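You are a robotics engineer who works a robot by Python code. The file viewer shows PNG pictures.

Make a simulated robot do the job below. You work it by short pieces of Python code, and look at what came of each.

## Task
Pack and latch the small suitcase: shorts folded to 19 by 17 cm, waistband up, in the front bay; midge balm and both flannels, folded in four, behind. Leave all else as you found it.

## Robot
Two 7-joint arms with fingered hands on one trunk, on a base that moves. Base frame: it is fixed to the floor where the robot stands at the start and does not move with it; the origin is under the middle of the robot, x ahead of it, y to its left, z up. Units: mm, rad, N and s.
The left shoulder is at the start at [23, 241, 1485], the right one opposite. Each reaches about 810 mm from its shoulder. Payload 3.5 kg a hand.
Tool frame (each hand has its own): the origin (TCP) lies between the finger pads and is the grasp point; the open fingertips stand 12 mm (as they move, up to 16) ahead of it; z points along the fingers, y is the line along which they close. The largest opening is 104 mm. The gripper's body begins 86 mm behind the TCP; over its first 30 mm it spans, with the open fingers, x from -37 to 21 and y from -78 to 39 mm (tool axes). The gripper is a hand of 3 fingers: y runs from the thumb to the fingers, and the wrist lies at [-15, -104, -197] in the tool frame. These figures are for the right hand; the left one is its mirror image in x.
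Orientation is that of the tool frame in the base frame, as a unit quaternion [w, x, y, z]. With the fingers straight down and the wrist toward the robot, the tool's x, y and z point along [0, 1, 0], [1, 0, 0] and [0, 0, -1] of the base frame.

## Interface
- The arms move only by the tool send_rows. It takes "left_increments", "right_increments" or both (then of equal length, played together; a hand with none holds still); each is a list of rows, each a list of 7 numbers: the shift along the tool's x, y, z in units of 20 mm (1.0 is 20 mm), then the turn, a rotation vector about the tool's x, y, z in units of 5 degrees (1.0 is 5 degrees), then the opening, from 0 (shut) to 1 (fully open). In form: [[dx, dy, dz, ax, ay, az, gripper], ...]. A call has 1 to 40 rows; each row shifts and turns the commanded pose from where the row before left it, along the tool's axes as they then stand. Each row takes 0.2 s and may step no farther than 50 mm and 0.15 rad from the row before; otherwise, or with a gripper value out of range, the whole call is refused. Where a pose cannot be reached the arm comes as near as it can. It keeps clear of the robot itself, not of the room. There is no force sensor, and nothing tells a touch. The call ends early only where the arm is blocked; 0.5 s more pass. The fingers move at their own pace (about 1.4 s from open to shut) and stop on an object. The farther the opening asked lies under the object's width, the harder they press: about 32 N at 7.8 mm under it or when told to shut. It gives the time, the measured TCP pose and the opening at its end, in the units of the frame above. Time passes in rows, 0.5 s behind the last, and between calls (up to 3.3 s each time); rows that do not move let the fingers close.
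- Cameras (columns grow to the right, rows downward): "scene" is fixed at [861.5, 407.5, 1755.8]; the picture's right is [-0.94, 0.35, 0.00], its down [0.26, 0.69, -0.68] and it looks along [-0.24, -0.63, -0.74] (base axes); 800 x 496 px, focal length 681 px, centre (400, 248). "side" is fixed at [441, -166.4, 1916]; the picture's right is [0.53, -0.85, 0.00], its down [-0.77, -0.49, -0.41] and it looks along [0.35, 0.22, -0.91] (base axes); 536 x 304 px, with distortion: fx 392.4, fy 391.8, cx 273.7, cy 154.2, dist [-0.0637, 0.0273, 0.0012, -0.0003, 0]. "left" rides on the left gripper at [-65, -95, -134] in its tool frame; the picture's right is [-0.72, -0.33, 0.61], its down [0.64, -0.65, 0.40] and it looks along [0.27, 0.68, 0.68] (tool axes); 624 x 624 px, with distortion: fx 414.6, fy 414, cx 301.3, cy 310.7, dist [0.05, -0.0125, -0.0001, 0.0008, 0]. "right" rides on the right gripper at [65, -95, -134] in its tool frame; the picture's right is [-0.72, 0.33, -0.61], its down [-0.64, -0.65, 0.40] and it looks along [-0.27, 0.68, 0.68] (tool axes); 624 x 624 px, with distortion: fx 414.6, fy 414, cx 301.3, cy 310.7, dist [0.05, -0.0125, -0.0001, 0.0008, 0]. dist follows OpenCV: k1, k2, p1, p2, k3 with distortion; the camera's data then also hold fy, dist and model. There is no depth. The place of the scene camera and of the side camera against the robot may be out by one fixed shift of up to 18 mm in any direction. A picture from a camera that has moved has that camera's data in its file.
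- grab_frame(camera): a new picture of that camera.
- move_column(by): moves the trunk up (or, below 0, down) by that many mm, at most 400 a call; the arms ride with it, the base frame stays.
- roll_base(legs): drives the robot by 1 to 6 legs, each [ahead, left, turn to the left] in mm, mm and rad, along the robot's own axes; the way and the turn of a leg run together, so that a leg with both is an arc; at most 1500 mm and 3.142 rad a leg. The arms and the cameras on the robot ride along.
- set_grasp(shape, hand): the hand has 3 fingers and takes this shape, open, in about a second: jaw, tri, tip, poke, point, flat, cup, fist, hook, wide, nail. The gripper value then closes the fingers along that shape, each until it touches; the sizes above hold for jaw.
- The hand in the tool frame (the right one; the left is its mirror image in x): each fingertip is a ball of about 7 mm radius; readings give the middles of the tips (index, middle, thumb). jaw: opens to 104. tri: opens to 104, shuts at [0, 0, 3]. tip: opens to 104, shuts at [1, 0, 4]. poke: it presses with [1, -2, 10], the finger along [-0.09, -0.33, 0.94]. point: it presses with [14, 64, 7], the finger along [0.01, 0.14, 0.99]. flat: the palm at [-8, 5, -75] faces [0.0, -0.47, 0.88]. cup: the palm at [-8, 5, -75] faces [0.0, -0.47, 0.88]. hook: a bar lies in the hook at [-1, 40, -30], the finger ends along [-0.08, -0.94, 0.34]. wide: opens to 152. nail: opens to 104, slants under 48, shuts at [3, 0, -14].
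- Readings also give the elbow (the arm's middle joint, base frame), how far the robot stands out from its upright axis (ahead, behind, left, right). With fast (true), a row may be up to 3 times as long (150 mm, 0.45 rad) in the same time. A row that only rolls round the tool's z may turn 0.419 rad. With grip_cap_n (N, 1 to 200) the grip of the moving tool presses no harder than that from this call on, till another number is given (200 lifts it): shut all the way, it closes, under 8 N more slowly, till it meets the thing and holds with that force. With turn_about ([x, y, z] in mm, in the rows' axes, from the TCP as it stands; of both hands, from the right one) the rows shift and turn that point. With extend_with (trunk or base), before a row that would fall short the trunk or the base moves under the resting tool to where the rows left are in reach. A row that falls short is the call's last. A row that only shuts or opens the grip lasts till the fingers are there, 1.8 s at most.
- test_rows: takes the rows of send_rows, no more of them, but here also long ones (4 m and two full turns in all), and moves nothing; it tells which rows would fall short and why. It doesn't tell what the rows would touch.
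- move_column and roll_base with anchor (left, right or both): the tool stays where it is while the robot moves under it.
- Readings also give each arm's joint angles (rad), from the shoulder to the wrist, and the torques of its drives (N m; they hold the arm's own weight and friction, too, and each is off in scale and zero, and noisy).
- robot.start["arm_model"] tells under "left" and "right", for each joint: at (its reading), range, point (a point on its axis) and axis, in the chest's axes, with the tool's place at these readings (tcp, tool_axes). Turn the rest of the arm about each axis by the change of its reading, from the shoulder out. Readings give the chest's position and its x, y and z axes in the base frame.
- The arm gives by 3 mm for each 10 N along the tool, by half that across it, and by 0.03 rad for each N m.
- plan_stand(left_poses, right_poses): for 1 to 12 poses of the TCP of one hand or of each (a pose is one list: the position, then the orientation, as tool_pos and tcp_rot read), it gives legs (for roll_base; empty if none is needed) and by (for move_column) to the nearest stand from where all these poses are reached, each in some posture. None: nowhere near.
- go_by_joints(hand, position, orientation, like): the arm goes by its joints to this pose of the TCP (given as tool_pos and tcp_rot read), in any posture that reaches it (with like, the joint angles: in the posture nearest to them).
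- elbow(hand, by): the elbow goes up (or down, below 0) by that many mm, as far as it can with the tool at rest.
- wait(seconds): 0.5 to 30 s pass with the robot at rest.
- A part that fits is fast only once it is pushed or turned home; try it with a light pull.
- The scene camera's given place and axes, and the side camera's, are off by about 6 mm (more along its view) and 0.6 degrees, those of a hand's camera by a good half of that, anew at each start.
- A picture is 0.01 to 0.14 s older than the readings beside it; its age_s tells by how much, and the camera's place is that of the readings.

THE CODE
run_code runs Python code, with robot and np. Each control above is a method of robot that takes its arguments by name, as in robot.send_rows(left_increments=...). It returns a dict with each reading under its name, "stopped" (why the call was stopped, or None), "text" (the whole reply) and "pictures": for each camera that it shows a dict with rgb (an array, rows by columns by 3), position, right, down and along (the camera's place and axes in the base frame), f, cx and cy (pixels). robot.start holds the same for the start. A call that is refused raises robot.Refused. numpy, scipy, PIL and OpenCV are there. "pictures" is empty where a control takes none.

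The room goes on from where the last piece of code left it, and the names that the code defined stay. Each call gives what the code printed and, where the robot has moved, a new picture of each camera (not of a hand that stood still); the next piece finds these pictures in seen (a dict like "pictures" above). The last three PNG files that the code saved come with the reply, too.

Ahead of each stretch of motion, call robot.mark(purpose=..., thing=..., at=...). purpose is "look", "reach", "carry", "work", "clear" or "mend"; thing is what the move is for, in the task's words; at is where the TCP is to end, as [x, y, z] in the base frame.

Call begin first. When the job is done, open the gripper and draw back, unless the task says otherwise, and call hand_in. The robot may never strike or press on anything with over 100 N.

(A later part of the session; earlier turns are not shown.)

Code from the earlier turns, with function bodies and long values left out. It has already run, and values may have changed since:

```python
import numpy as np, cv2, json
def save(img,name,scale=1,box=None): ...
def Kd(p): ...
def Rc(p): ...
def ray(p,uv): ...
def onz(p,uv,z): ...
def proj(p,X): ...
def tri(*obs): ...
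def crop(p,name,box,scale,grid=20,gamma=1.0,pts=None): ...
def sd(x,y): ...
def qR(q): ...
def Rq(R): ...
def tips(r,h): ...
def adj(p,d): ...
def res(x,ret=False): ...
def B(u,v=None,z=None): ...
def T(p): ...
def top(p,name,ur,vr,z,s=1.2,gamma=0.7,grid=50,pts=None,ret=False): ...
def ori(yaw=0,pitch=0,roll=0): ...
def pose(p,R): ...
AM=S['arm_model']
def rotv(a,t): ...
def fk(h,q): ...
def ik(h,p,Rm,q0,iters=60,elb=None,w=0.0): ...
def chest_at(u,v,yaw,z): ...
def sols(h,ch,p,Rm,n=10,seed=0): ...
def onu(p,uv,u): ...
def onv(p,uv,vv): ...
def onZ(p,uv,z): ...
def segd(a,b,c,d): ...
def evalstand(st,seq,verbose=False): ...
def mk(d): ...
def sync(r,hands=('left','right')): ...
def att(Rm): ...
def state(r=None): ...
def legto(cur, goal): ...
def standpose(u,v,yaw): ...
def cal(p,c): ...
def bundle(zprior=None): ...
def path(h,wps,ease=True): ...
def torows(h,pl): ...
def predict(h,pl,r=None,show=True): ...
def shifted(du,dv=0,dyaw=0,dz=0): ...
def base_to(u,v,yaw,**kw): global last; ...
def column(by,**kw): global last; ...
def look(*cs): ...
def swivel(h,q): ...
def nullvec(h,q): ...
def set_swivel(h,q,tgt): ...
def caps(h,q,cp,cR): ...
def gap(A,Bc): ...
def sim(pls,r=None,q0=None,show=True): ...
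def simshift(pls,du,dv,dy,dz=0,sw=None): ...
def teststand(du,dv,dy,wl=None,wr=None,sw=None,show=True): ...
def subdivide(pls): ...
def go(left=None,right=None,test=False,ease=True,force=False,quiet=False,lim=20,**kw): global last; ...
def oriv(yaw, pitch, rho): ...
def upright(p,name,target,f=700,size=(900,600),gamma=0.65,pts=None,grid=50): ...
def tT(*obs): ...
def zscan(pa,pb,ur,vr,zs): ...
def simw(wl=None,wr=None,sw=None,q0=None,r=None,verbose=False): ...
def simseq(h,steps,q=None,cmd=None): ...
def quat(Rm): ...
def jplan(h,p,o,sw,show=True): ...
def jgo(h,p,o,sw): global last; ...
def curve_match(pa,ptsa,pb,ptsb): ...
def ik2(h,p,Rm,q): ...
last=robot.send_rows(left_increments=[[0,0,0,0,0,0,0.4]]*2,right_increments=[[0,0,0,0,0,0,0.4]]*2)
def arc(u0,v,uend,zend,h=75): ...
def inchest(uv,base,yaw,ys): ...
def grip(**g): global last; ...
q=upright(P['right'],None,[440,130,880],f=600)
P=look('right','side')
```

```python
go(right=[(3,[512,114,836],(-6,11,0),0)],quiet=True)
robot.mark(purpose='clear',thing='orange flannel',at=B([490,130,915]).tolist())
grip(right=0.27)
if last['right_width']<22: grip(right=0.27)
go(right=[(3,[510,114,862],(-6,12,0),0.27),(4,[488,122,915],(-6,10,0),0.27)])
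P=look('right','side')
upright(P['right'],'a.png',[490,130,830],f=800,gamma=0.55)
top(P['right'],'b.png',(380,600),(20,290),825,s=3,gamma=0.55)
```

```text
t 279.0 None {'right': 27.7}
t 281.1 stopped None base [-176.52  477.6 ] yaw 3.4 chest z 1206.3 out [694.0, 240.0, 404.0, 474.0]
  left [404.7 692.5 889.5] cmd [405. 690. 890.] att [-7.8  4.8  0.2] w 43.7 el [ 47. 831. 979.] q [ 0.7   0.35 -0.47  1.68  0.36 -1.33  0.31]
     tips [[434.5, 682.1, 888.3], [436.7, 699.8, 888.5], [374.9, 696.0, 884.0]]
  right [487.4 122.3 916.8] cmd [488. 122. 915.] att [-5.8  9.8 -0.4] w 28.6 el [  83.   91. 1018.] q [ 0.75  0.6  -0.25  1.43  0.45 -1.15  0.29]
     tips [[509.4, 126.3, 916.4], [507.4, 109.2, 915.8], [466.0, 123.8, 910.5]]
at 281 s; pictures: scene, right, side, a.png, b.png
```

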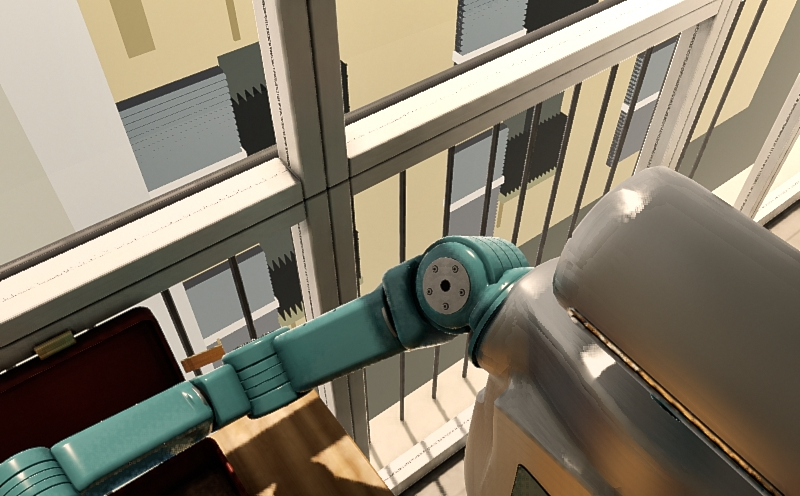

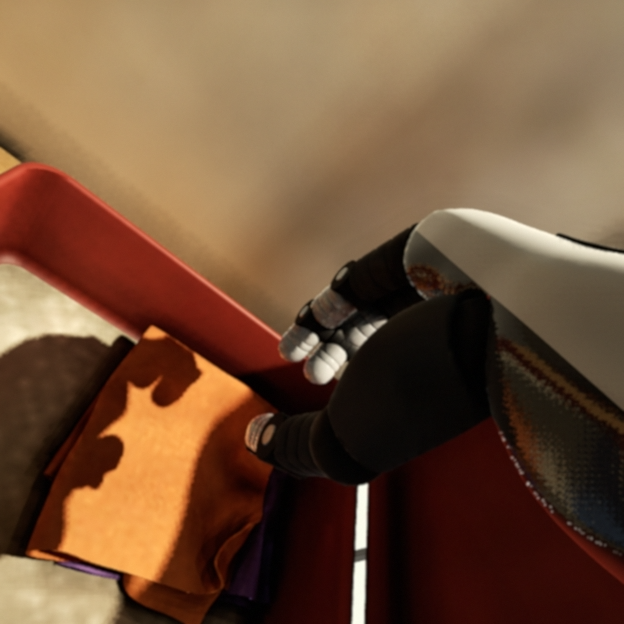

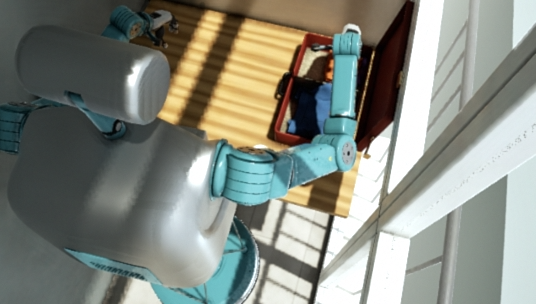

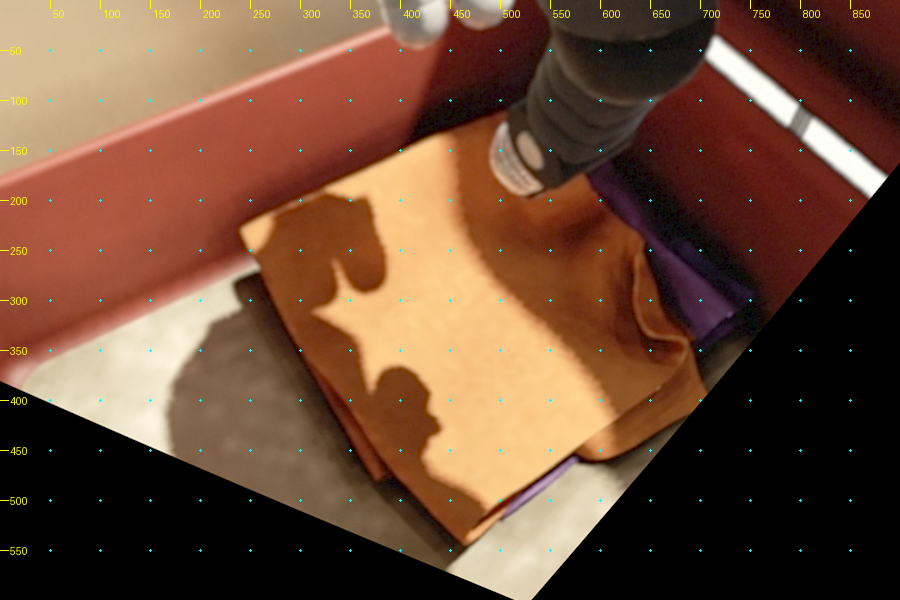

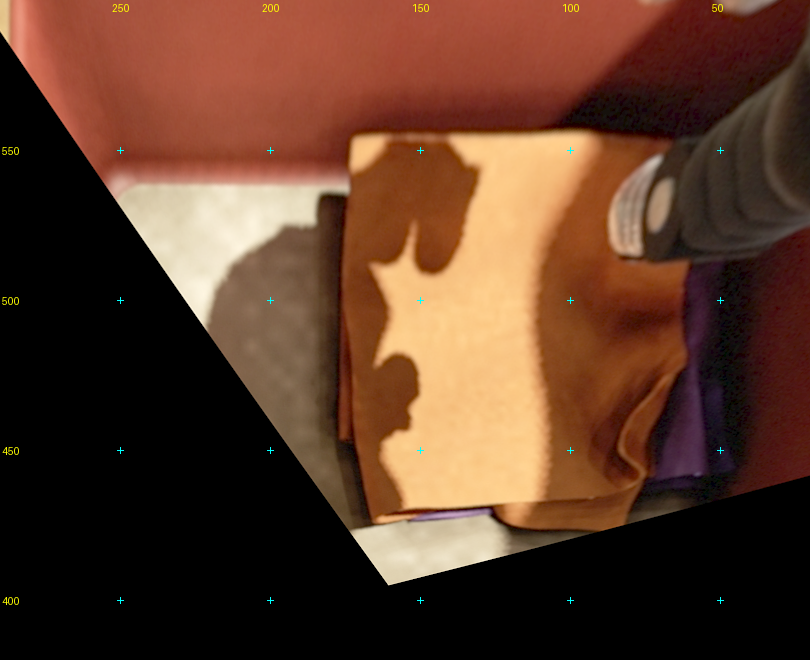

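```python
q=upright(P['right'],'a.png',[455,85,828],f=1900,gamma=0.45)
Po1=P['right']
```

```text
at 281 s; pictures: a.png
```

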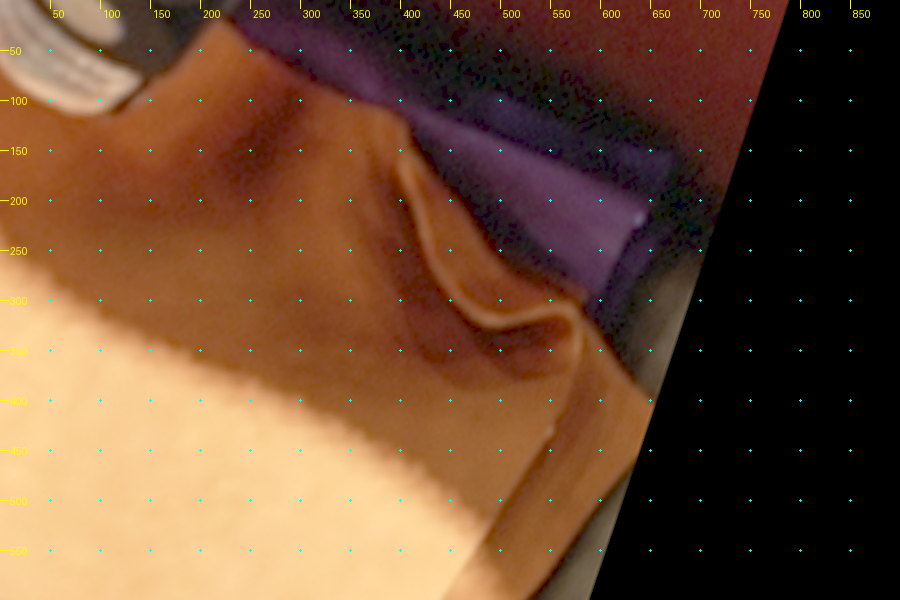

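```python
robot.mark(purpose='work',thing='orange flannel',at=B([455,70,836]).tolist())
wr=[(4,[460,126,858],(-6,4,-5),0.14),(2,[457,114,837],(-6,2,-8),0.12),(5,[454,70,834.5],(-6,2,-8),0.12)]
simw(wr=wr,verbose=2)
go(right=wr)
P=look('right')
upright(P['right'],'a.png',[470,110,828],f=900,gamma=0.5)
```

```text
right 1 [475. 124. 892.] el [  75.   91. 1006.] wr [ 344.  128. 1074.] [ 0.71  0.6  -0.26  1.44  0.41 -1.15  0.31] 0.0 36
right 3 [460. 126. 858.] el [ 71.  96. 999.] wr [ 343.  140. 1048.] [ 0.68  0.58 -0.3   1.42  0.36 -1.17  0.33] 0.0 37
right 5 [457. 114. 837.] el [ 73.  98. 999.] wr [ 348.  138. 1031.] [ 0.69  0.57 -0.33  1.35  0.33 -1.15  0.31] 0.0 38
right 7 [455.  94. 835.] el [  69.   89. 1002.] wr [ 346.  118. 1029.] [ 0.68  0.6  -0.31  1.33  0.37 -1.12  0.27] 0.2 39
right 9 [454.  73. 835.] el [  66.   82. 1006.] wr [ 345.   98. 1028.] [ 0.68  0.63 -0.29  1.3   0.41 -1.09  0.23] 0.1 40
 sim {'wall': 604.0, 'win': 44.0, 'back': 102.0, 'gap': 370.0, 'mg': 0.83, 'low': 893.0}
    right end el [  66.   81. 1007.] wr [ 345.   94. 1028.] [ 0.68  0.64 -0.29  1.29  0.42 -1.09  0.22] swivel 40.0
t 283.5 stopped None base [-176.52  477.6 ] yaw 3.4 chest z 1206.3 out [657.0, 240.0, 404.0, 486.0]
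  left [404.8 692.6 889.5] cmd [405. 690. 890.] att [-7.8  4.8  0.2] w 43.7 el [ 47. 831. 979.] q [ 0.7   0.35 -0.47  1.68  0.36 -1.33  0.31]
     tips [[434.5, 682.2, 888.3], [436.8, 699.9, 888.5], [374.9, 696.1, 884.0]]
  right [453.9  70.6 837.9] cmd [454.   70.  834.5] att [-5.8  2.3 -8.1] w 12.8 el [  65.   83. 1006.] q [ 0.67  0.64 -0.28  1.3   0.41 -1.09  0.22]
     tips [[467.6, 74.4, 833.4], [465.7, 57.9, 836.6], [440.0, 72.1, 834.7]]
at 284 s; pictures: scene, right, side, a.png
```

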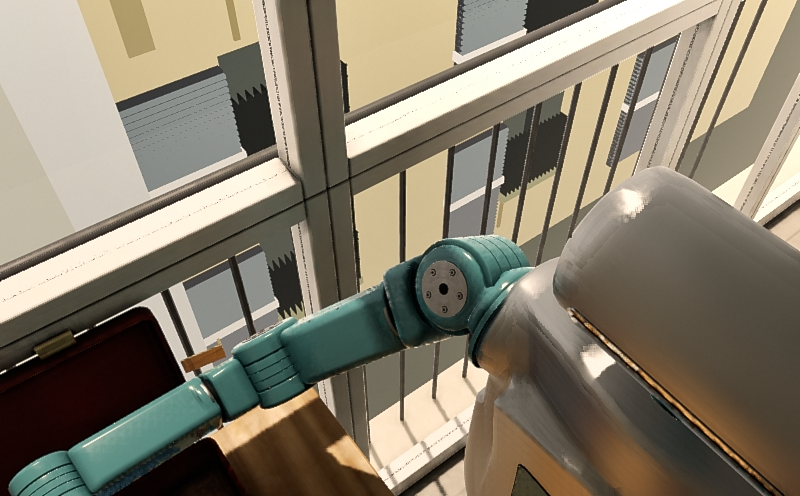

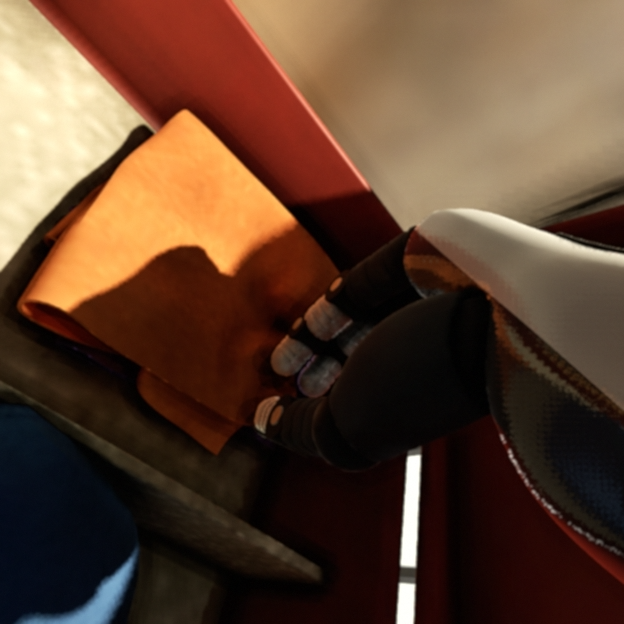

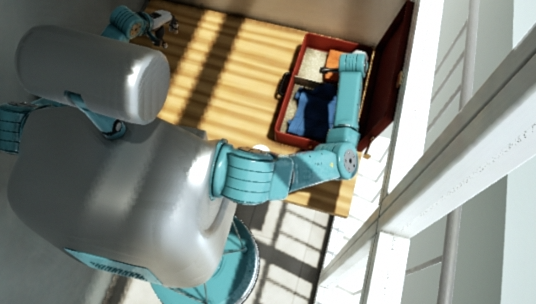

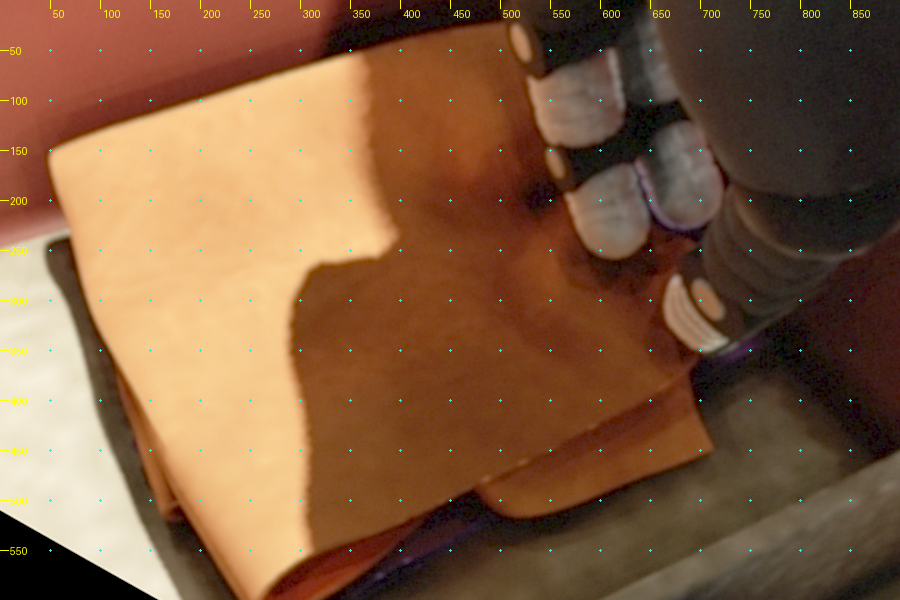

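```python
print(AM['right']['range'].round(2).tolist())
for yaw,pitch in [(0,0),(0,-15),(30,0),(45,0),(60,0),(75,0),(90,0),(60,-10),(-30,0)]:
    wr=[(4,[448,85,890],(-6,4,-5),0.3),(5,[380,170,945],(yaw*0.25,4,0),0.6),(8,[180,280,925],(yaw*0.85,pitch,0),0.9),(4,[110,293,880],(yaw,pitch,0),0.9),(4,[106,293,816],(yaw,pitch,0),0.9)]
    print('---',yaw,pitch)
    go(right=wr,test=True)
```

```text
[[-1.15, 2.97], [-0.4, 2.57], [-2.57, 2.57], [0.03, 2.51], [-2.86, 2.86], [-2.01, 2.01], [-3.0, 3.0]]
--- 0 0
right hand would fall short: row 15, 16, 17, 18, 19, 20 (row 15: joint 4 at its end (1 is at the shoulder); short by 10.0 mm and 0.0 rad; the last pose is in reach with the trunk moved by 50.0 mm; with extend_with the robot looks for a place from which the rows are in reach)
 sim {'wall': 469.0, 'win': -14.0, 'back': 132.0, 'gap': 251.0, 'mg': -1.82, 'low': 853.0}
    right end el [-82.  23. 997.] wr [ 13. 286. 991.] [ 0.06  0.9  -0.96  2.48 -0.23 -1.46  1.28] swivel 57.0
--- 0 -15
right hand would fall short: row 18, 19, 20 (row 18: joint 4 at its end (1 is at the shoulder); short by 24.0 mm and 0.0 rad; the last pose is in reach with the trunk moved by 50.0 mm; with extend_with the robot looks for a place from which the rows are in reach)
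 sim {'wall': 500.0, 'win': 14.0, 'back': 132.0, 'gap': 267.0, 'mg': -1.03, 'low': 866.0}
    right end el [-113.   82.  948.] wr [  68.  280. 1029.] [-0.07  0.6  -0.47  2.48  0.17 -1.72  0.8 ] swivel 37.0
--- 30 0
right hand would fall short: row 16, 17, 18, 19, 20 (row 16: joint 4 at its end (1 is at the shoulder); short by 20.0 mm and 0.035 rad; the last pose is in reach with the trunk moved by 50.0 mm; with extend_with the robot looks for a place from which the rows are in reach)
 sim {'wall': 500.0, 'win': 1.0, 'back': 132.0, 'gap': 308.0, 'mg': -1.47, 'low': 863.0}
    right end el [-211.  338.  940.] wr [  35.  219. 1001.] [-0.36 -0.37  0.34  2.48  0.39 -1.54 -0.91] swivel -18.0
--- 45 0
right hand would fall short: row 17, 18, 19, 20 (row 17: joint 4 at its end (1 is at the shoulder); short by 23.0 mm and 0.07 rad; another posture of the arm reaches the last pose; with extend_with the robot looks for a place from which the rows are in reach)
 sim {'wall': 570.0, 'win': -12.0, 'back': 132.0, 'gap': 304.0, 'mg': -1.07, 'low': 873.0}
    right end el [-219.  238.  927.] wr [  46.  206. 1011.] [-0.38 -0.02  0.22  2.48  0.59 -1.55 -0.8 ] swivel 5.0
--- 60 0
right hand would fall short: row 18, 19, 20 (row 18: joint 4 at its end (1 is at the shoulder); short by 13.0 mm and 0.017 rad; another posture of the arm reaches the last pose; with extend_with the robot looks for a place from which the rows are in reach)
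 sim {'wall': 565.0, 'win': -29.0, 'back': 132.0, 'gap': 301.0, 'mg': -0.62, 'low': 875.0}
    right end el [-174.   57.  979.] wr [  67.  195. 1013.] [-0.37  0.65 -0.04  2.43  0.85 -1.21 -0.5 ] swivel 47.0
--- 75 0
every row is in reach
 sim {'wall': 563.0, 'win': -38.0, 'back': 132.0, 'gap': 299.0, 'mg': -0.17, 'low': 875.0}
    right end el [-126.   14. 1009.] wr [  94.  188. 1013.] [-0.23  0.87 -0.18  2.36  1.07 -1.13 -0.64] swivel 60.0
--- 90 0
rows split 25 26
every row is in reach
 sim {'wall': 562.0, 'win': -37.0, 'back': 132.0, 'gap': 298.0, 'mg': 0.08, 'low': 875.0}
    right end el [ -97.   13. 1008.] wr [ 121.  189. 1013.] [-0.09  0.9  -0.26  2.28  1.24 -1.23 -0.88] swivel 61.0
--- 60 -10
right hand would fall short: row 19, 20 (row 19: joint 4 at its end (1 is at the shoulder); short by 21.0 mm and 0.035 rad; another posture of the arm reaches the last pose; with extend_with the robot looks for a place from which the rows are in reach)
 sim {'wall': 554.0, 'win': -15.0, 'back': 132.0, 'gap': 289.0, 'mg': -0.54, 'low': 874.0}
    right end el [-122.   45.  977.] wr [  85.  226. 1028.] [-0.16  0.74 -0.26  2.45  0.73 -1.39 -0.26] swivel 49.0
--- -30 0
right hand would fall short: row 15, 16, 17, 18, 19, 20 (row 15: joint 4, 6 at its end (1 is at the shoulder); short by 4.0 mm and 0.0 rad; the last pose is in reach with the trunk moved by 50.0 mm; with extend_with the robot looks for a place from which the rows are in reach)
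 sim {'wall': 426.0, 'win': -1.0, 'back': 132.0, 'gap': 200.0, 'mg': -1.24, 'low': 870.0}
    right end el [ 140.  101. 1080.] wr [  11.  339. 1008.] [ 1.26  0.62 -2.2   2.48  0.34 -1.98  2.62] swivel 95.0
at 284 s; pictures: scene, side
```

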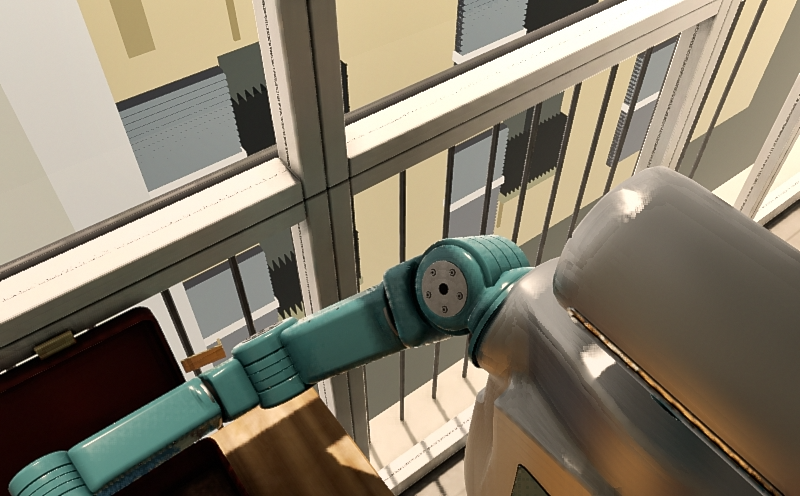

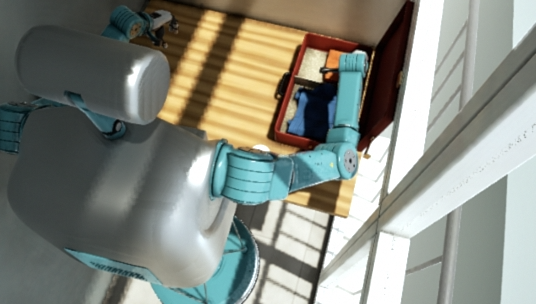

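```python
print('chest',T(np.array(last['chest position'])).round(),np.round(last['chest axes'],3))
for dz in (80,110):
  for yaw in (0,-15):
    print('--',dz,yaw)
    simseq('right',[[(4,[448,85,890],(-6,4,-5),0.3),(5,[400,200,905],(-8,5,0),0.6)],('col',dz),
      [(8,[170,290,930],(yaw,0,0),0.9)],[(4,[110,293,880],(yaw,0,0),0.9),(4,[106,293,816],(yaw,0,0),0.9)],
      [(4,[112,293,880],(yaw,0,0),0.),(4,[200,270,925],(yaw*.7,2,0),0.)],[(8,[470,218,915],(0,3,0),0.)],[(6,[478,218,821],(0,3,0),0.)]])
print('left')
simseq('left',[[(9,[380,590,900],(-20,5,0),0.42)],('col',100)])
```

```text
chest [-130.  483. 1206.] [[ 0.93  0.34 -0.13]
 [-0.34  0.94  0.  ]
 [ 0.12  0.04  0.99]]
-- 80 0
 [400. 200. 905.] el [ 44.  96. 980.] wr [ 278.  202. 1092.] [ 0.55  0.57 -0.28  1.86  0.31 -1.45  0.56] sw 36 0 {'wall': 586.0, 'win': 32.0, 'back': 132.0, 'mg': 0.56, 'low': 901.0}
('col', 80) [400. 200. 985.] el [  44.   96. 1060.] wr [ 278.  202. 1172.] [ 0.55  0.57 -0.28  1.86  0.31 -1.45  0.56] sw 36 0.0 None
 [170. 290. 930.] el [ -95.   81. 1029.] wr [  81.  278. 1121.] [-0.    0.61 -0.46  2.48  0.05 -1.58  0.79] sw 39 0 {'wall': 509.0, 'win': 43.0, 'back': 195.0, 'mg': -0.29, 'low': 970.0}
 [106. 293. 816.] el [-137.   40. 1064.] wr [   2.  278. 1013.] [-0.2   0.8  -0.78  2.3  -0.34 -1.21  1.21] sw 50 0 {'wall': 505.0, 'win': -5.0, 'back': 410.0, 'mg': -0.35, 'low': 875.0}
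 [200. 270. 925.] el [ -52.   14. 1092.] wr [  89.  255. 1119.] [ 0.17  0.94 -0.67  2.46  0.13 -1.43  1.1 ] sw 62 0 {'wall': 507.0, 'win': -23.0, 'back': 385.0, 'mg': -0.19, 'low': 882.0}
 [470. 218. 915.] el [  96.   98. 1101.] wr [ 355.  203. 1107.] [ 0.83  0.61 -0.69  1.36  0.51 -1.04  0.54] sw 52 0 {'wall': 534.0, 'win': -21.0, 'back': 115.0, 'mg': 0.09, 'low': 974.0}
 [478. 218. 821.] el [ 101.  135. 1081.] wr [ 363.  203. 1013.] [ 0.8   0.47 -0.73  1.01  0.46 -0.75  0.48] sw 51 0 {'wall': 584.0, 'win': 63.0, 'back': 107.0, 'mg': 0.87, 'low': 880.0}
-- 80 -15
 [400. 200. 905.] el [ 44.  96. 980.] wr [ 278.  202. 1092.] [ 0.55  0.57 -0.28  1.86  0.31 -1.45  0.56] sw 36 0 {'wall': 586.0, 'win': 32.0, 'back': 132.0, 'mg': 0.56, 'low': 901.0}
('col', 80) [400. 200. 985.] el [  44.   96. 1060.] wr [ 278.  202. 1172.] [ 0.55  0.57 -0.28  1.86  0.31 -1.45  0.56] sw 36 0.0 None
 [170. 290. 930.] el [ -89.  110. 1012.] wr [  74.  308. 1123.] [ 0.04  0.51 -0.56  2.48 -0.18 -1.78  0.97] sw 32 0 {'wall': 481.0, 'win': 57.0, 'back': 196.0, 'mg': -0.2, 'low': 960.0}
 [106. 293. 816.] el [-137.   64. 1044.] wr [   1.  305. 1013.] [-0.16  0.7  -0.83  2.28 -0.43 -1.42  1.39] sw 39 0 {'wall': 476.0, 'win': 23.0, 'back': 417.0, 'mg': -0.3, 'low': 875.0}
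 [200. 270. 925.] el [ -54.   41. 1063.] wr [  88.  275. 1119.] [ 0.16  0.81 -0.65  2.46  0.02 -1.61  1.17] sw 53 0 {'wall': 481.0, 'win': 4.0, 'back': 386.0, 'mg': -0.19, 'low': 882.0}
 [470. 218. 915.] el [  95.  101. 1097.] wr [ 355.  203. 1107.] [ 0.81  0.59 -0.65  1.36  0.49 -1.05  0.52] sw 50 0 {'wall': 515.0, 'win': 4.0, 'back': 115.0, 'mg': 0.09, 'low': 974.0}
 [478. 218. 821.] el [  99.  138. 1079.] wr [ 363.  203. 1013.] [ 0.79  0.46 -0.7   1.01  0.45 -0.76  0.46] sw 49 0 {'wall': 584.0, 'win': 66.0, 'back': 107.0, 'mg': 0.86, 'low': 880.0}
-- 110 0
 [400. 200. 905.] el [ 44.  96. 980.] wr [ 278.  202. 1092.] [ 0.55  0.57 -0.28  1.86  0.31 -1.45  0.56] sw 36 0 {'wall': 586.0, 'win': 32.0, 'back': 132.0, 'mg': 0.56, 'low': 901.0}
('col', 110) [ 400.  200. 1015.] el [  44.   96. 1090.] wr [ 278.  202. 1202.] [ 0.55  0.57 -0.28  1.86  0.31 -1.45  0.56] sw 36 0.0 None
 [170. 290. 930.] el [-126.   83. 1059.] wr [  66.  275. 1127.] [-0.13  0.6  -0.44  2.46 -0.04 -1.45  0.78] sw 37 0 {'wall': 512.0, 'win': 45.0, 'back': 196.0, 'mg': 0.05, 'low': 989.0}
 [106. 293. 816.] el [-195.   88. 1074.] wr [   2.  278. 1013.] [-0.39  0.57 -0.53  2.19 -0.36 -1.03  0.96] sw 33 0 {'wall': 509.0, 'win': 39.0, 'back': 424.0, 'mg': 0.04, 'low': 875.0}
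 [200. 270. 925.] el [-114.   69. 1067.] wr [  89.  255. 1119.] [-0.09  0.65 -0.39  2.38  0.03 -1.35  0.78] sw 42 0 {'wall': 509.0, 'win': 32.0, 'back': 385.0, 'mg': 0.07, 'low': 882.0}
 [470. 218. 915.] el [  85.  133. 1098.] wr [ 355.  203. 1107.] [ 0.71  0.46 -0.45  1.29  0.38 -1.02  0.37] sw 38 0 {'wall': 534.0, 'win': 33.0, 'back': 115.0, 'mg': 0.16, 'low': 974.0}
 [478. 218. 821.] el [  98.  169. 1094.] wr [ 363.  203. 1013.] [ 0.75  0.34 -0.49  0.86  0.36 -0.68  0.29] sw 36 0 {'wall': 584.0, 'win': 97.0, 'back': 107.0, 'mg': 0.74, 'low': 880.0}
-- 110 -15
 [400. 200. 905.] el [ 44.  96. 980.] wr [ 278.  202. 1092.] [ 0.55  0.57 -0.28  1.86  0.31 -1.45  0.56] sw 36 0 {'wall': 586.0, 'win': 32.0, 'back': 132.0, 'mg': 0.56, 'low': 901.0}
('col', 110) [ 400.  200. 1015.] el [  44.   96. 1090.] wr [ 278.  202. 1202.] [ 0.55  0.57 -0.28  1.86  0.31 -1.45  0.56] sw 36 0.0 None
 [170. 290. 930.] el [-121.  112. 1042.] wr [  65.  302. 1127.] [-0.08  0.49 -0.51  2.44 -0.23 -1.63  0.96] sw 29 0 {'wall': 486.0, 'win': 58.0, 'back': 196.0, 'mg': 0.07, 'low': 989.0}
 [106. 293. 816.] el [-186.  103. 1061.] wr [   1.  305. 1013.] [-0.33  0.52 -0.62  2.17 -0.5  -1.23  1.22] sw 25 0 {'wall': 483.0, 'win': 60.0, 'back': 425.0, 'mg': 0.06, 'low': 875.0}
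 [200. 270. 925.] el [-107.   85. 1056.] wr [  88.  275. 1119.] [-0.05  0.59 -0.45  2.38 -0.11 -1.49  0.93] sw 38 0 {'wall': 483.0, 'win': 48.0, 'back': 386.0, 'mg': 0.09, 'low': 882.0}
 [470. 218. 915.] el [  86.  128. 1101.] wr [ 355.  203. 1107.] [ 0.72  0.48 -0.48  1.29  0.4  -1.02  0.39] sw 40 0 {'wall': 515.0, 'win': 48.0, 'back': 115.0, 'mg': 0.17, 'low': 974.0}
 [478. 218. 821.] el [  99.  166. 1096.] wr [ 363.  203. 1013.] [ 0.76  0.35 -0.53  0.86  0.38 -0.68  0.31] sw 38 0 {'wall': 584.0, 'win': 93.0, 'back': 107.0, 'mg': 0.75, 'low': 880.0}
left
 [380. 590. 900.] el [ 60. 790. 973.] wr [ 271.  646. 1087.] [ 0.73  0.23 -0.59  1.73  0.37 -1.38  0.28] sw 32 0 {'wall': 13.0, 'win': 562.0, 'back': 181.0, 'mg': 0.63, 'low': 912.0}
('col', 100) [ 380.  590. 1000.] el [  60.  790. 1073.] wr [ 271.  646. 1187.] [ 0.73  0.23 -0.59  1.73  0.37 -1.38  0.28] sw 32 0.0 None
at 284 s; pictures: none, as the robot has not moved
```

```python
robot.mark(purpose='clear',thing='orange flannel',at=B([430,170,905]).tolist())
wr=[(3,[452,74,872],(-6,3,-7),0.25),(6,[430,170,905],(-10,5,0),0.6)]
wl=[(9,[400,580,895],(-15,5,0),0.42)]
go(left=wl,right=wr,lim=5)
P=look('right','left','side')
upright(P['right'],'a.png',[470,120,828],f=1100,gamma=0.5)
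top(P['right'],'b.png',(330,600),(20,290),825,s=3,gamma=0.55)
crop(P['side'],'c.png',(240,20,400,190),5,gamma=0.6)
```

```text
t 285.8 stopped None base [-176.62  477.63] yaw 3.4 chest z 1206.4 out [651.0, 240.0, 354.0, 468.0]
  left [400.3 580.9 894.8] cmd [400. 580. 895.] att [-14.8   4.9   0.2] w 43.1 el [ 75. 782. 984.] q [ 0.8   0.21 -0.67  1.63  0.3  -1.34  0.4 ]
     tips [[426.7, 567.4, 893.4], [431.2, 584.0, 893.7], [372.1, 588.4, 889.9]]
  right [430.8 170.5 904.1] cmd [430. 170. 905.] att [-9.7  5.2 -0.3] w 60.8 el [ 58.  95. 991.] q [ 0.62  0.57 -0.26  1.71  0.33 -1.38  0.5 ]
     tips [[469.5, 169.7, 903.2], [466.5, 153.2, 904.0], [393.2, 177.3, 897.5]]
at 286 s; pictures: scene, right, left, side, a.png, b.png, c.png
```

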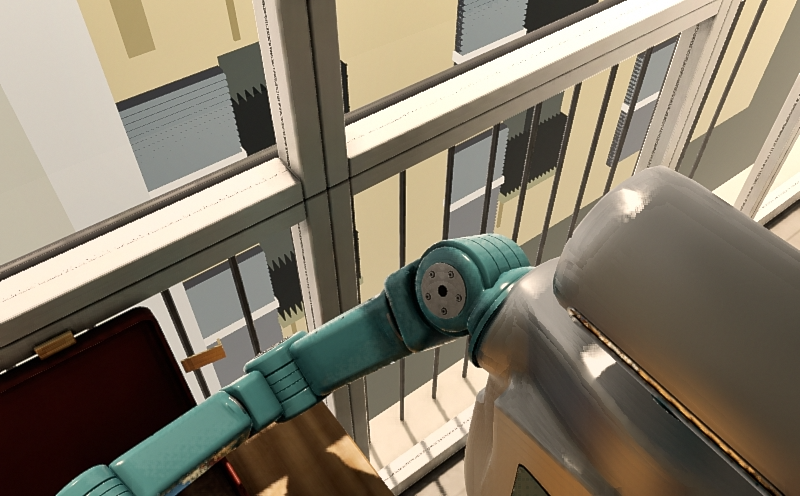

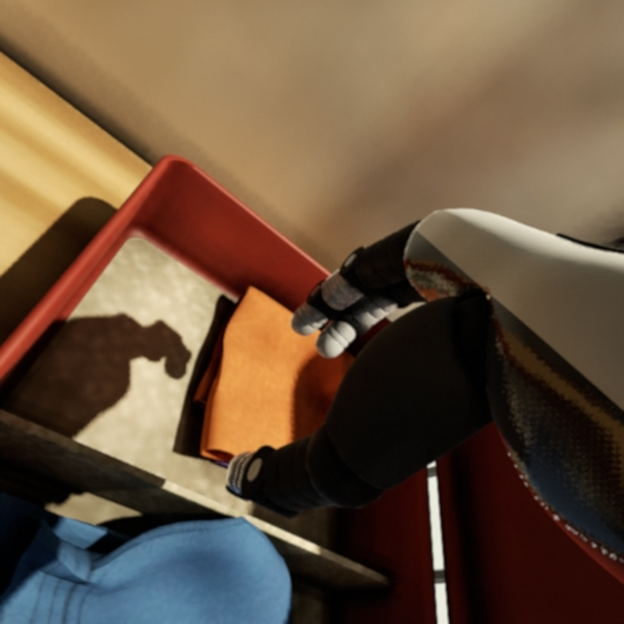

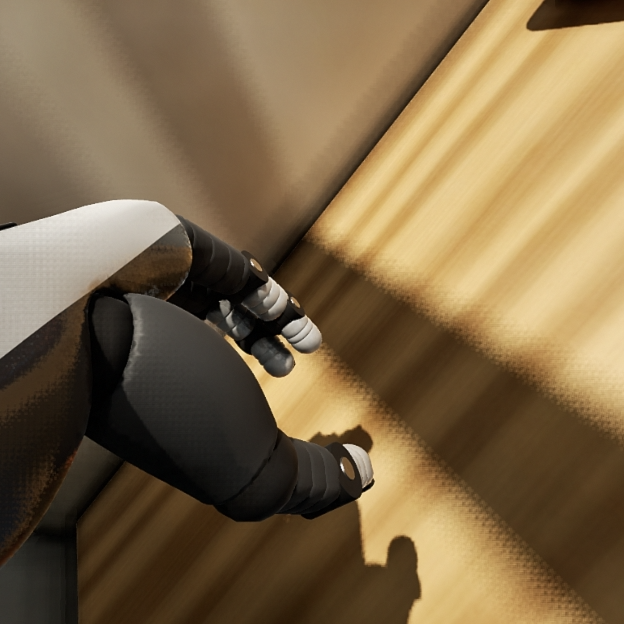

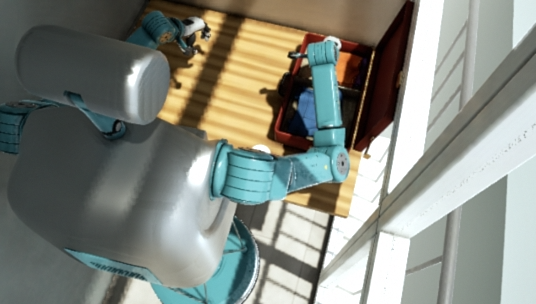

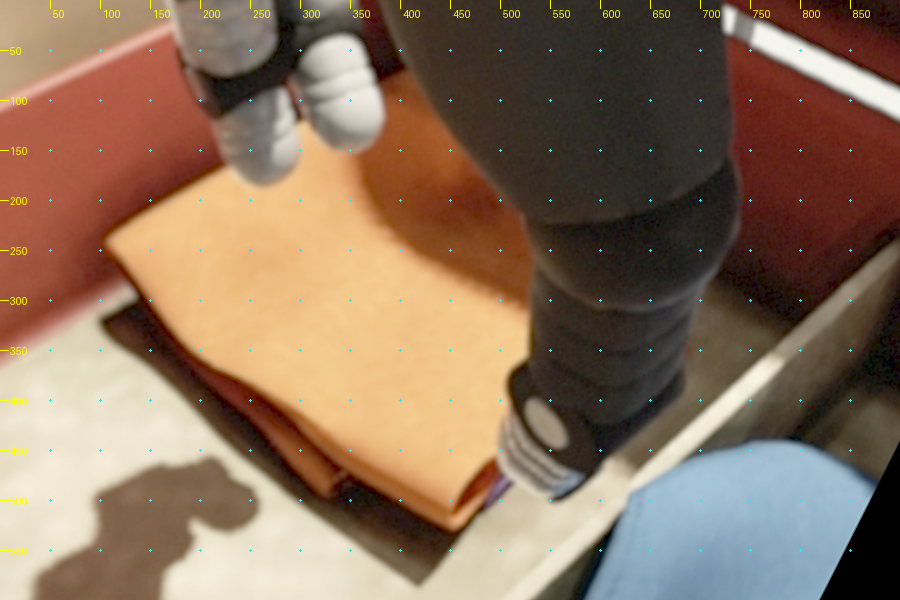

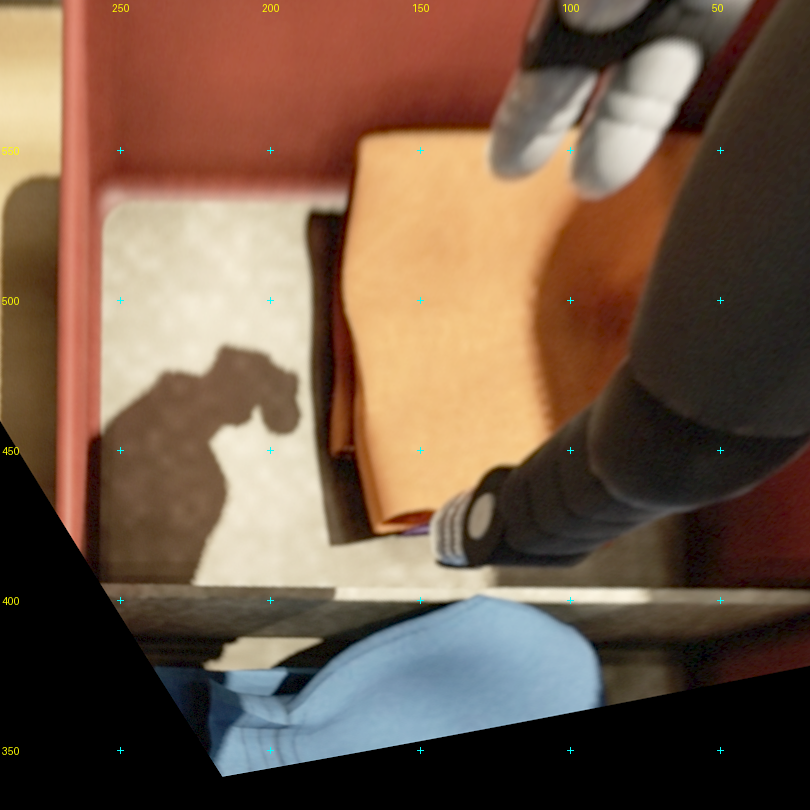

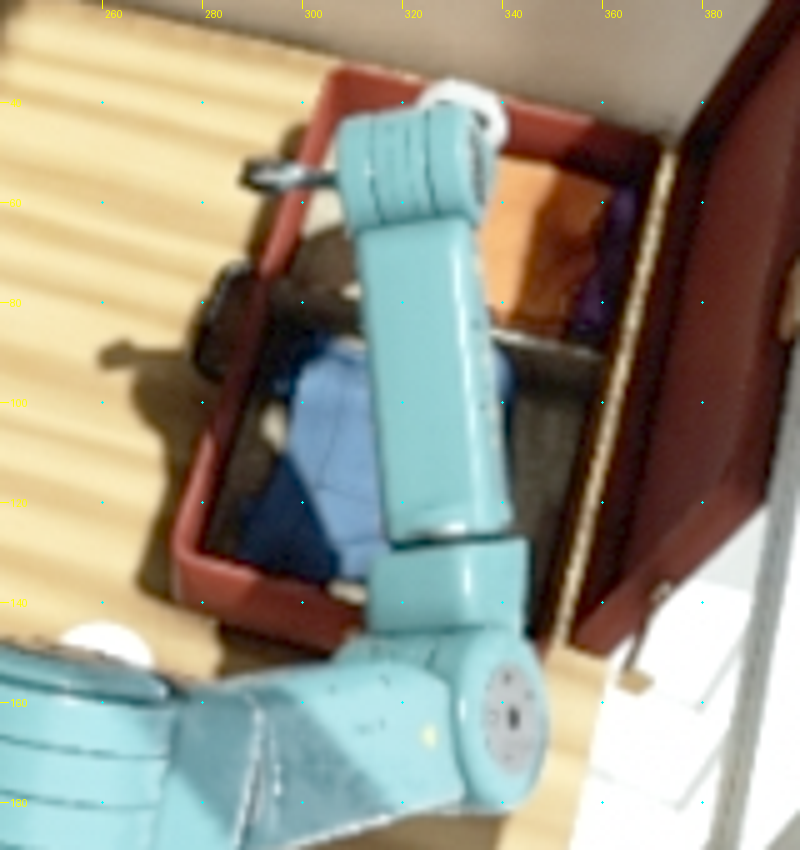

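```python
robot.mark(purpose='reach',thing='midge balm',at=B([106,293,817]).tolist())
column(110)
P=look('right','side','scene')
Pc1=P
upright(P['right'],'a.png',[400,120,828],f=800,gamma=0.5)
top(P['right'],'b.png',(150,600),(20,290),825,s=2,gamma=0.55)
crop(P['side'],'c.png',(240,20,400,190),5,gamma=0.6)
```

```text
t 287.8 stopped None base [-176.49  477.7 ] yaw 3.4 chest z 1317.1 out [651.0, 240.0, 323.0, 435.0]
  left [ 401.6  580.4 1002.1] cmd [ 401.6  580.4 1002.1] att [-15.    5.2   0.1] w 43.1 el [  57.  750. 1092.] q [ 0.73  0.1  -0.55  1.5   0.26 -1.3   0.26]
     tips [[428.0, 566.8, 1000.8], [432.5, 583.3, 1001.1], [373.4, 588.0, 997.0]]
  right [ 430.   169.9 1015.2] cmd [ 430.   169.9 1015.2] att [-9.7  5.  -0.3] w 61.7 el [  54.  123. 1098.] q [ 0.61  0.46 -0.2   1.58  0.26 -1.36  0.39]
     tips [[468.7, 169.1, 1014.2], [465.7, 152.6, 1015.0], [392.4, 176.7, 1008.7]]
chest [-154.97  482.06 1317.1 ] [0.9392, 0.3386, -0.0565]
at 288 s; pictures: scene, right, left, side, a.png, b.png, c.png
```

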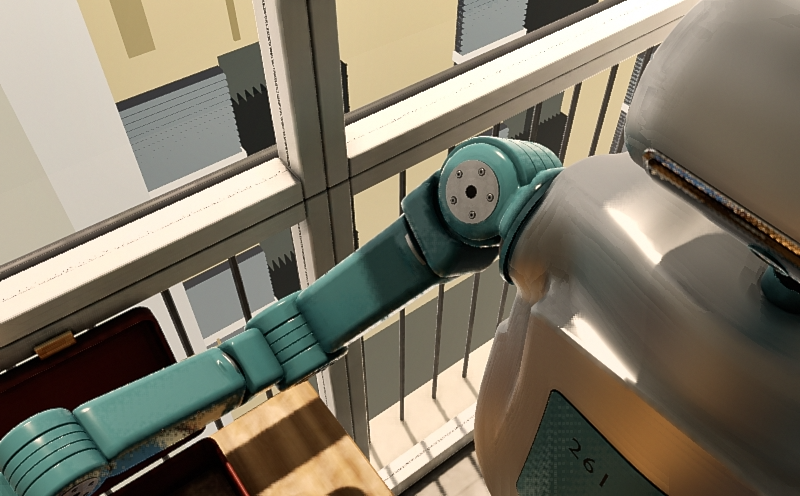

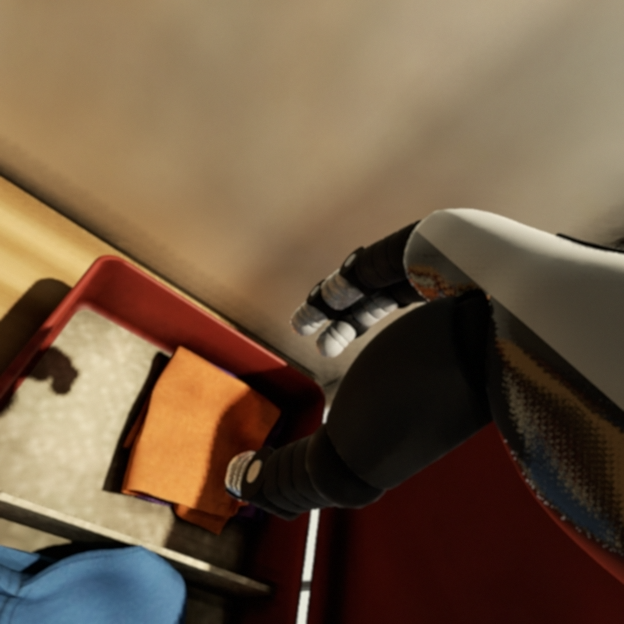

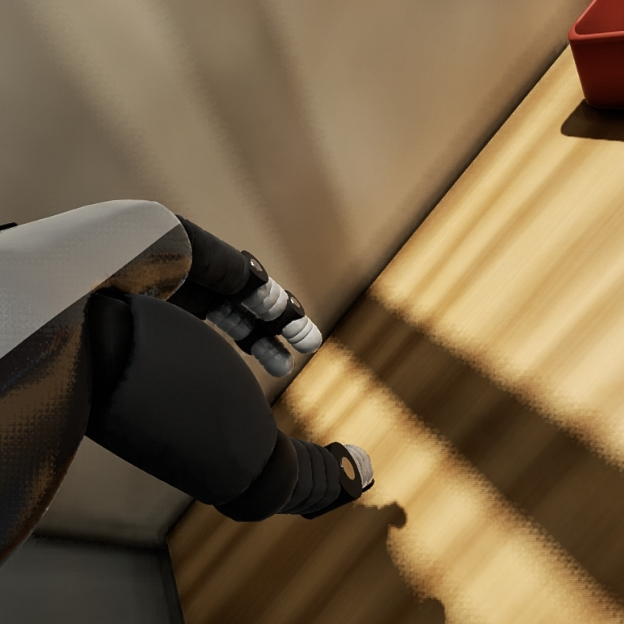

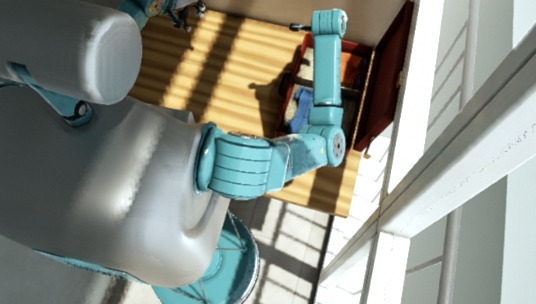

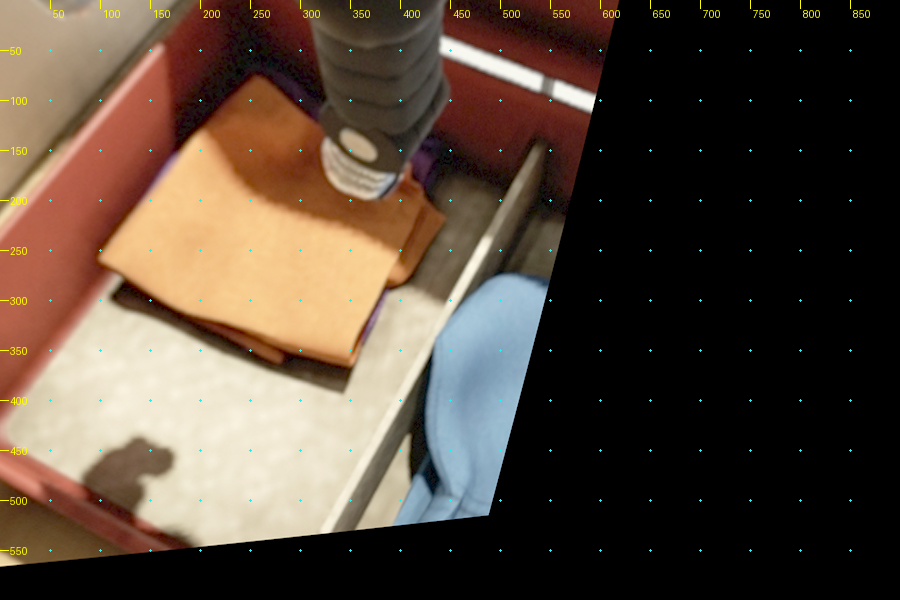

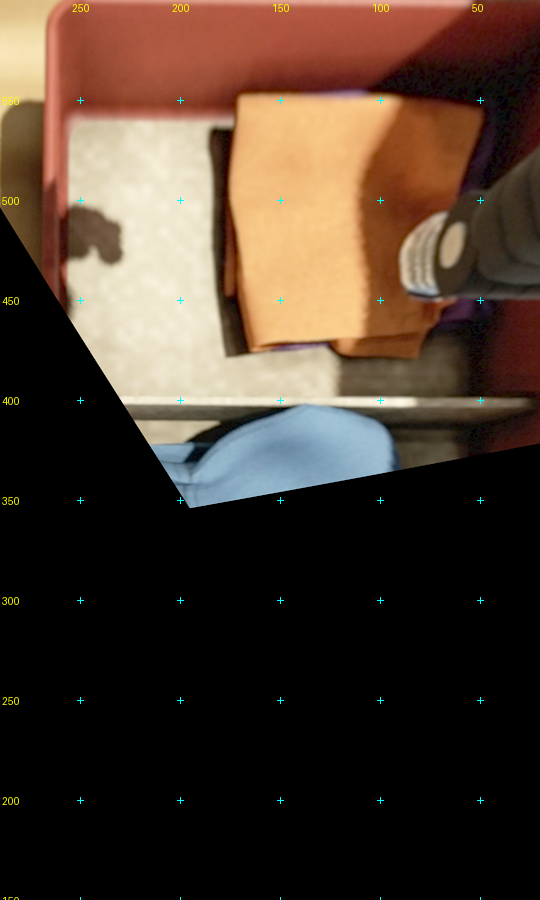

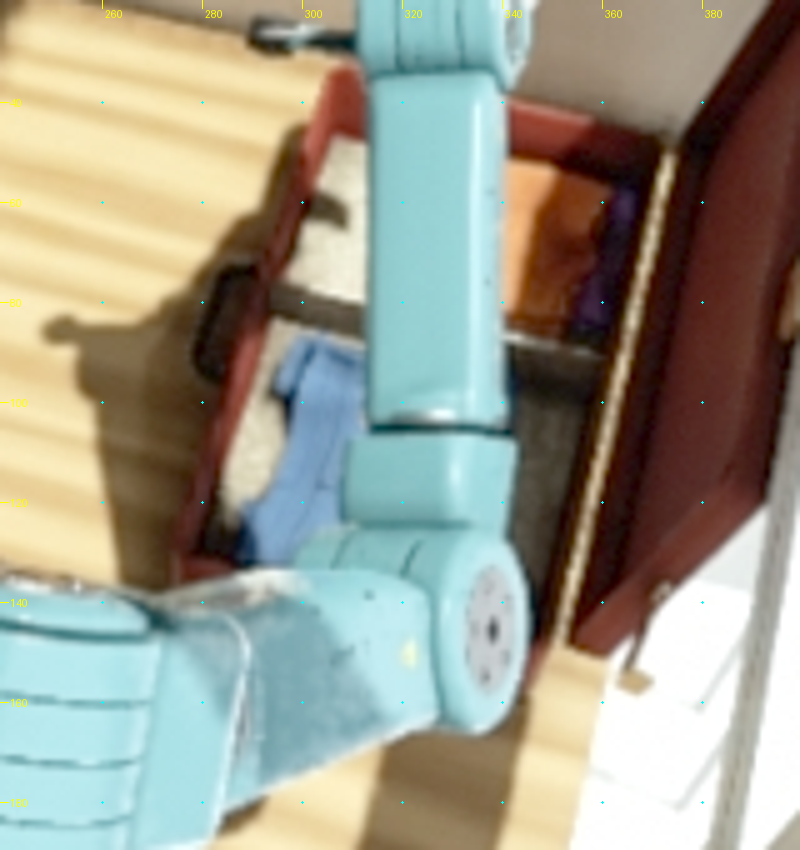

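```python
for yaw,pitch in ((-10,0),(-20,0),(-10,-8)):
    wr=[(6,[270,255,965],(yaw,2,0),0.8),(6,[125,290,900],(yaw,pitch,0),0.92),(5,[106,293,817],(yaw,pitch,0),0.92)]
    print('--',yaw,pitch); simw(wr=wr,verbose=3); go(right=wr,test=True)
```

```text
-- -10 0
right 2 [369. 206. 997.] el [  12.  125. 1070.] wr [ 251.  212. 1187.] [ 0.43  0.45 -0.21  1.85  0.2  -1.47  0.5 ] 0.0 29
right 5 [270. 255. 965.] el [ -61.  131. 1041.] wr [ 158.  259. 1159.] [ 0.15  0.42 -0.27  2.18  0.05 -1.56  0.64] 0.0 28
right 8 [183. 278. 935.] el [-140.  128. 1036.] wr [  74.  282. 1131.] [-0.13  0.42 -0.35  2.37 -0.12 -1.53  0.73] 0.0 26
right 11 [125. 290. 900.] el [-198.  125. 1048.] wr [  20.  293. 1097.] [-0.34  0.43 -0.43  2.4  -0.28 -1.41  0.82] 0.0 21
right 14 [110. 292. 840.] el [-219.  127. 1054.] wr [   4.  296. 1037.] [-0.41  0.42 -0.46  2.22 -0.38 -1.19  0.92] 0.0 19
 sim {'wall': 491.0, 'win': 87.0, 'back': 164.0, 'gap': 168.0, 'mg': 0.1, 'low': 876.0}
    right end el [-221.  130. 1053.] wr [   0.  296. 1014.] [-0.42  0.4  -0.47  2.14 -0.41 -1.12  0.96] swivel 18.0
every row is in reach
 sim {'wall': 491.0, 'win': 87.0, 'back': 164.0, 'gap': 168.0, 'mg': 0.1, 'low': 876.0}
    right end el [-221.  130. 1053.] wr [   0.  296. 1014.] [-0.42  0.4  -0.47  2.14 -0.41 -1.12  0.96] swivel 18.0
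-- -20 0
right 2 [369. 206. 997.] el [  13.  131. 1069.] wr [ 251.  219. 1187.] [ 0.43  0.43 -0.22  1.85  0.14 -1.5   0.55] 0.0 28
right 5 [270. 255. 965.] el [ -55.  150. 1035.] wr [ 160.  279. 1159.] [ 0.17  0.36 -0.31  2.16 -0.09 -1.66  0.76] 0.0 25
right 8 [183. 278. 935.] el [-133.  146. 1029.] wr [  77.  301. 1131.] [-0.1   0.36 -0.4   2.35 -0.25 -1.64  0.86] 0.0 22
right 11 [125. 290. 900.] el [-191.  139. 1040.] wr [  22.  312. 1097.] [-0.3   0.38 -0.49  2.38 -0.4  -1.53  0.97] 0.0 16
right 14 [110. 292. 840.] el [-210.  137. 1047.] wr [   6.  314. 1037.] [-0.37  0.39 -0.52  2.2  -0.47 -1.32  1.1 ] 0.0 14
 sim {'wall': 476.0, 'win': 88.0, 'back': 164.0, 'gap': 147.0, 'mg': 0.12, 'low': 876.0}
    right end el [-213.  139. 1047.] wr [   3.  315. 1014.] [-0.38  0.38 -0.53  2.12 -0.5  -1.25  1.14] swivel 14.0
every row is in reach
 sim {'wall': 476.0, 'win': 88.0, 'back': 164.0, 'gap': 147.0, 'mg': 0.12, 'low': 876.0}
    right end el [-213.  139. 1047.] wr [   3.  315. 1014.] [-0.38  0.38 -0.53  2.12 -0.5  -1.25  1.14] swivel 14.0
-- -10 -8
right 2 [369. 206. 997.] el [  12.  125. 1070.] wr [ 251.  212. 1187.] [ 0.43  0.45 -0.21  1.85  0.2  -1.47  0.5 ] 0.0 29
right 5 [270. 255. 965.] el [ -61.  131. 1041.] wr [ 158.  259. 1159.] [ 0.15  0.42 -0.27  2.18  0.05 -1.56  0.64] 0.0 28
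right 8 [183. 278. 935.] el [-126.  131. 1035.] wr [  88.  279. 1138.] [-0.08  0.41 -0.33  2.35 -0.05 -1.61  0.71] 0.0 26
right 11 [125. 290. 900.] el [-172.  130. 1040.] wr [  48.  288. 1110.] [-0.24  0.41 -0.38  2.38 -0.1  -1.57  0.76] 0.0 23
right 14 [110. 292. 840.] el [-197.  130. 1045.] wr [  32.  291. 1050.] [-0.33  0.41 -0.42  2.22 -0.19 -1.34  0.83] 0.0 22
 sim {'wall': 495.0, 'win': 87.0, 'back': 164.0, 'gap': 168.0, 'mg': 0.12, 'low': 876.0}
    right end el [-201.  132. 1046.] wr [  29.  291. 1027.] [-0.34  0.4  -0.43  2.14 -0.21 -1.26  0.85] swivel 21.0
every row is in reach
 sim {'wall': 495.0, 'win': 87.0, 'back': 164.0, 'gap': 168.0, 'mg': 0.12, 'low': 876.0}
    right end el [-201.  132. 1046.] wr [  29.  291. 1027.] [-0.34  0.4  -0.43  2.14 -0.21 -1.26  0.85] swivel 21.0
at 288 s; pictures: scene, side
```

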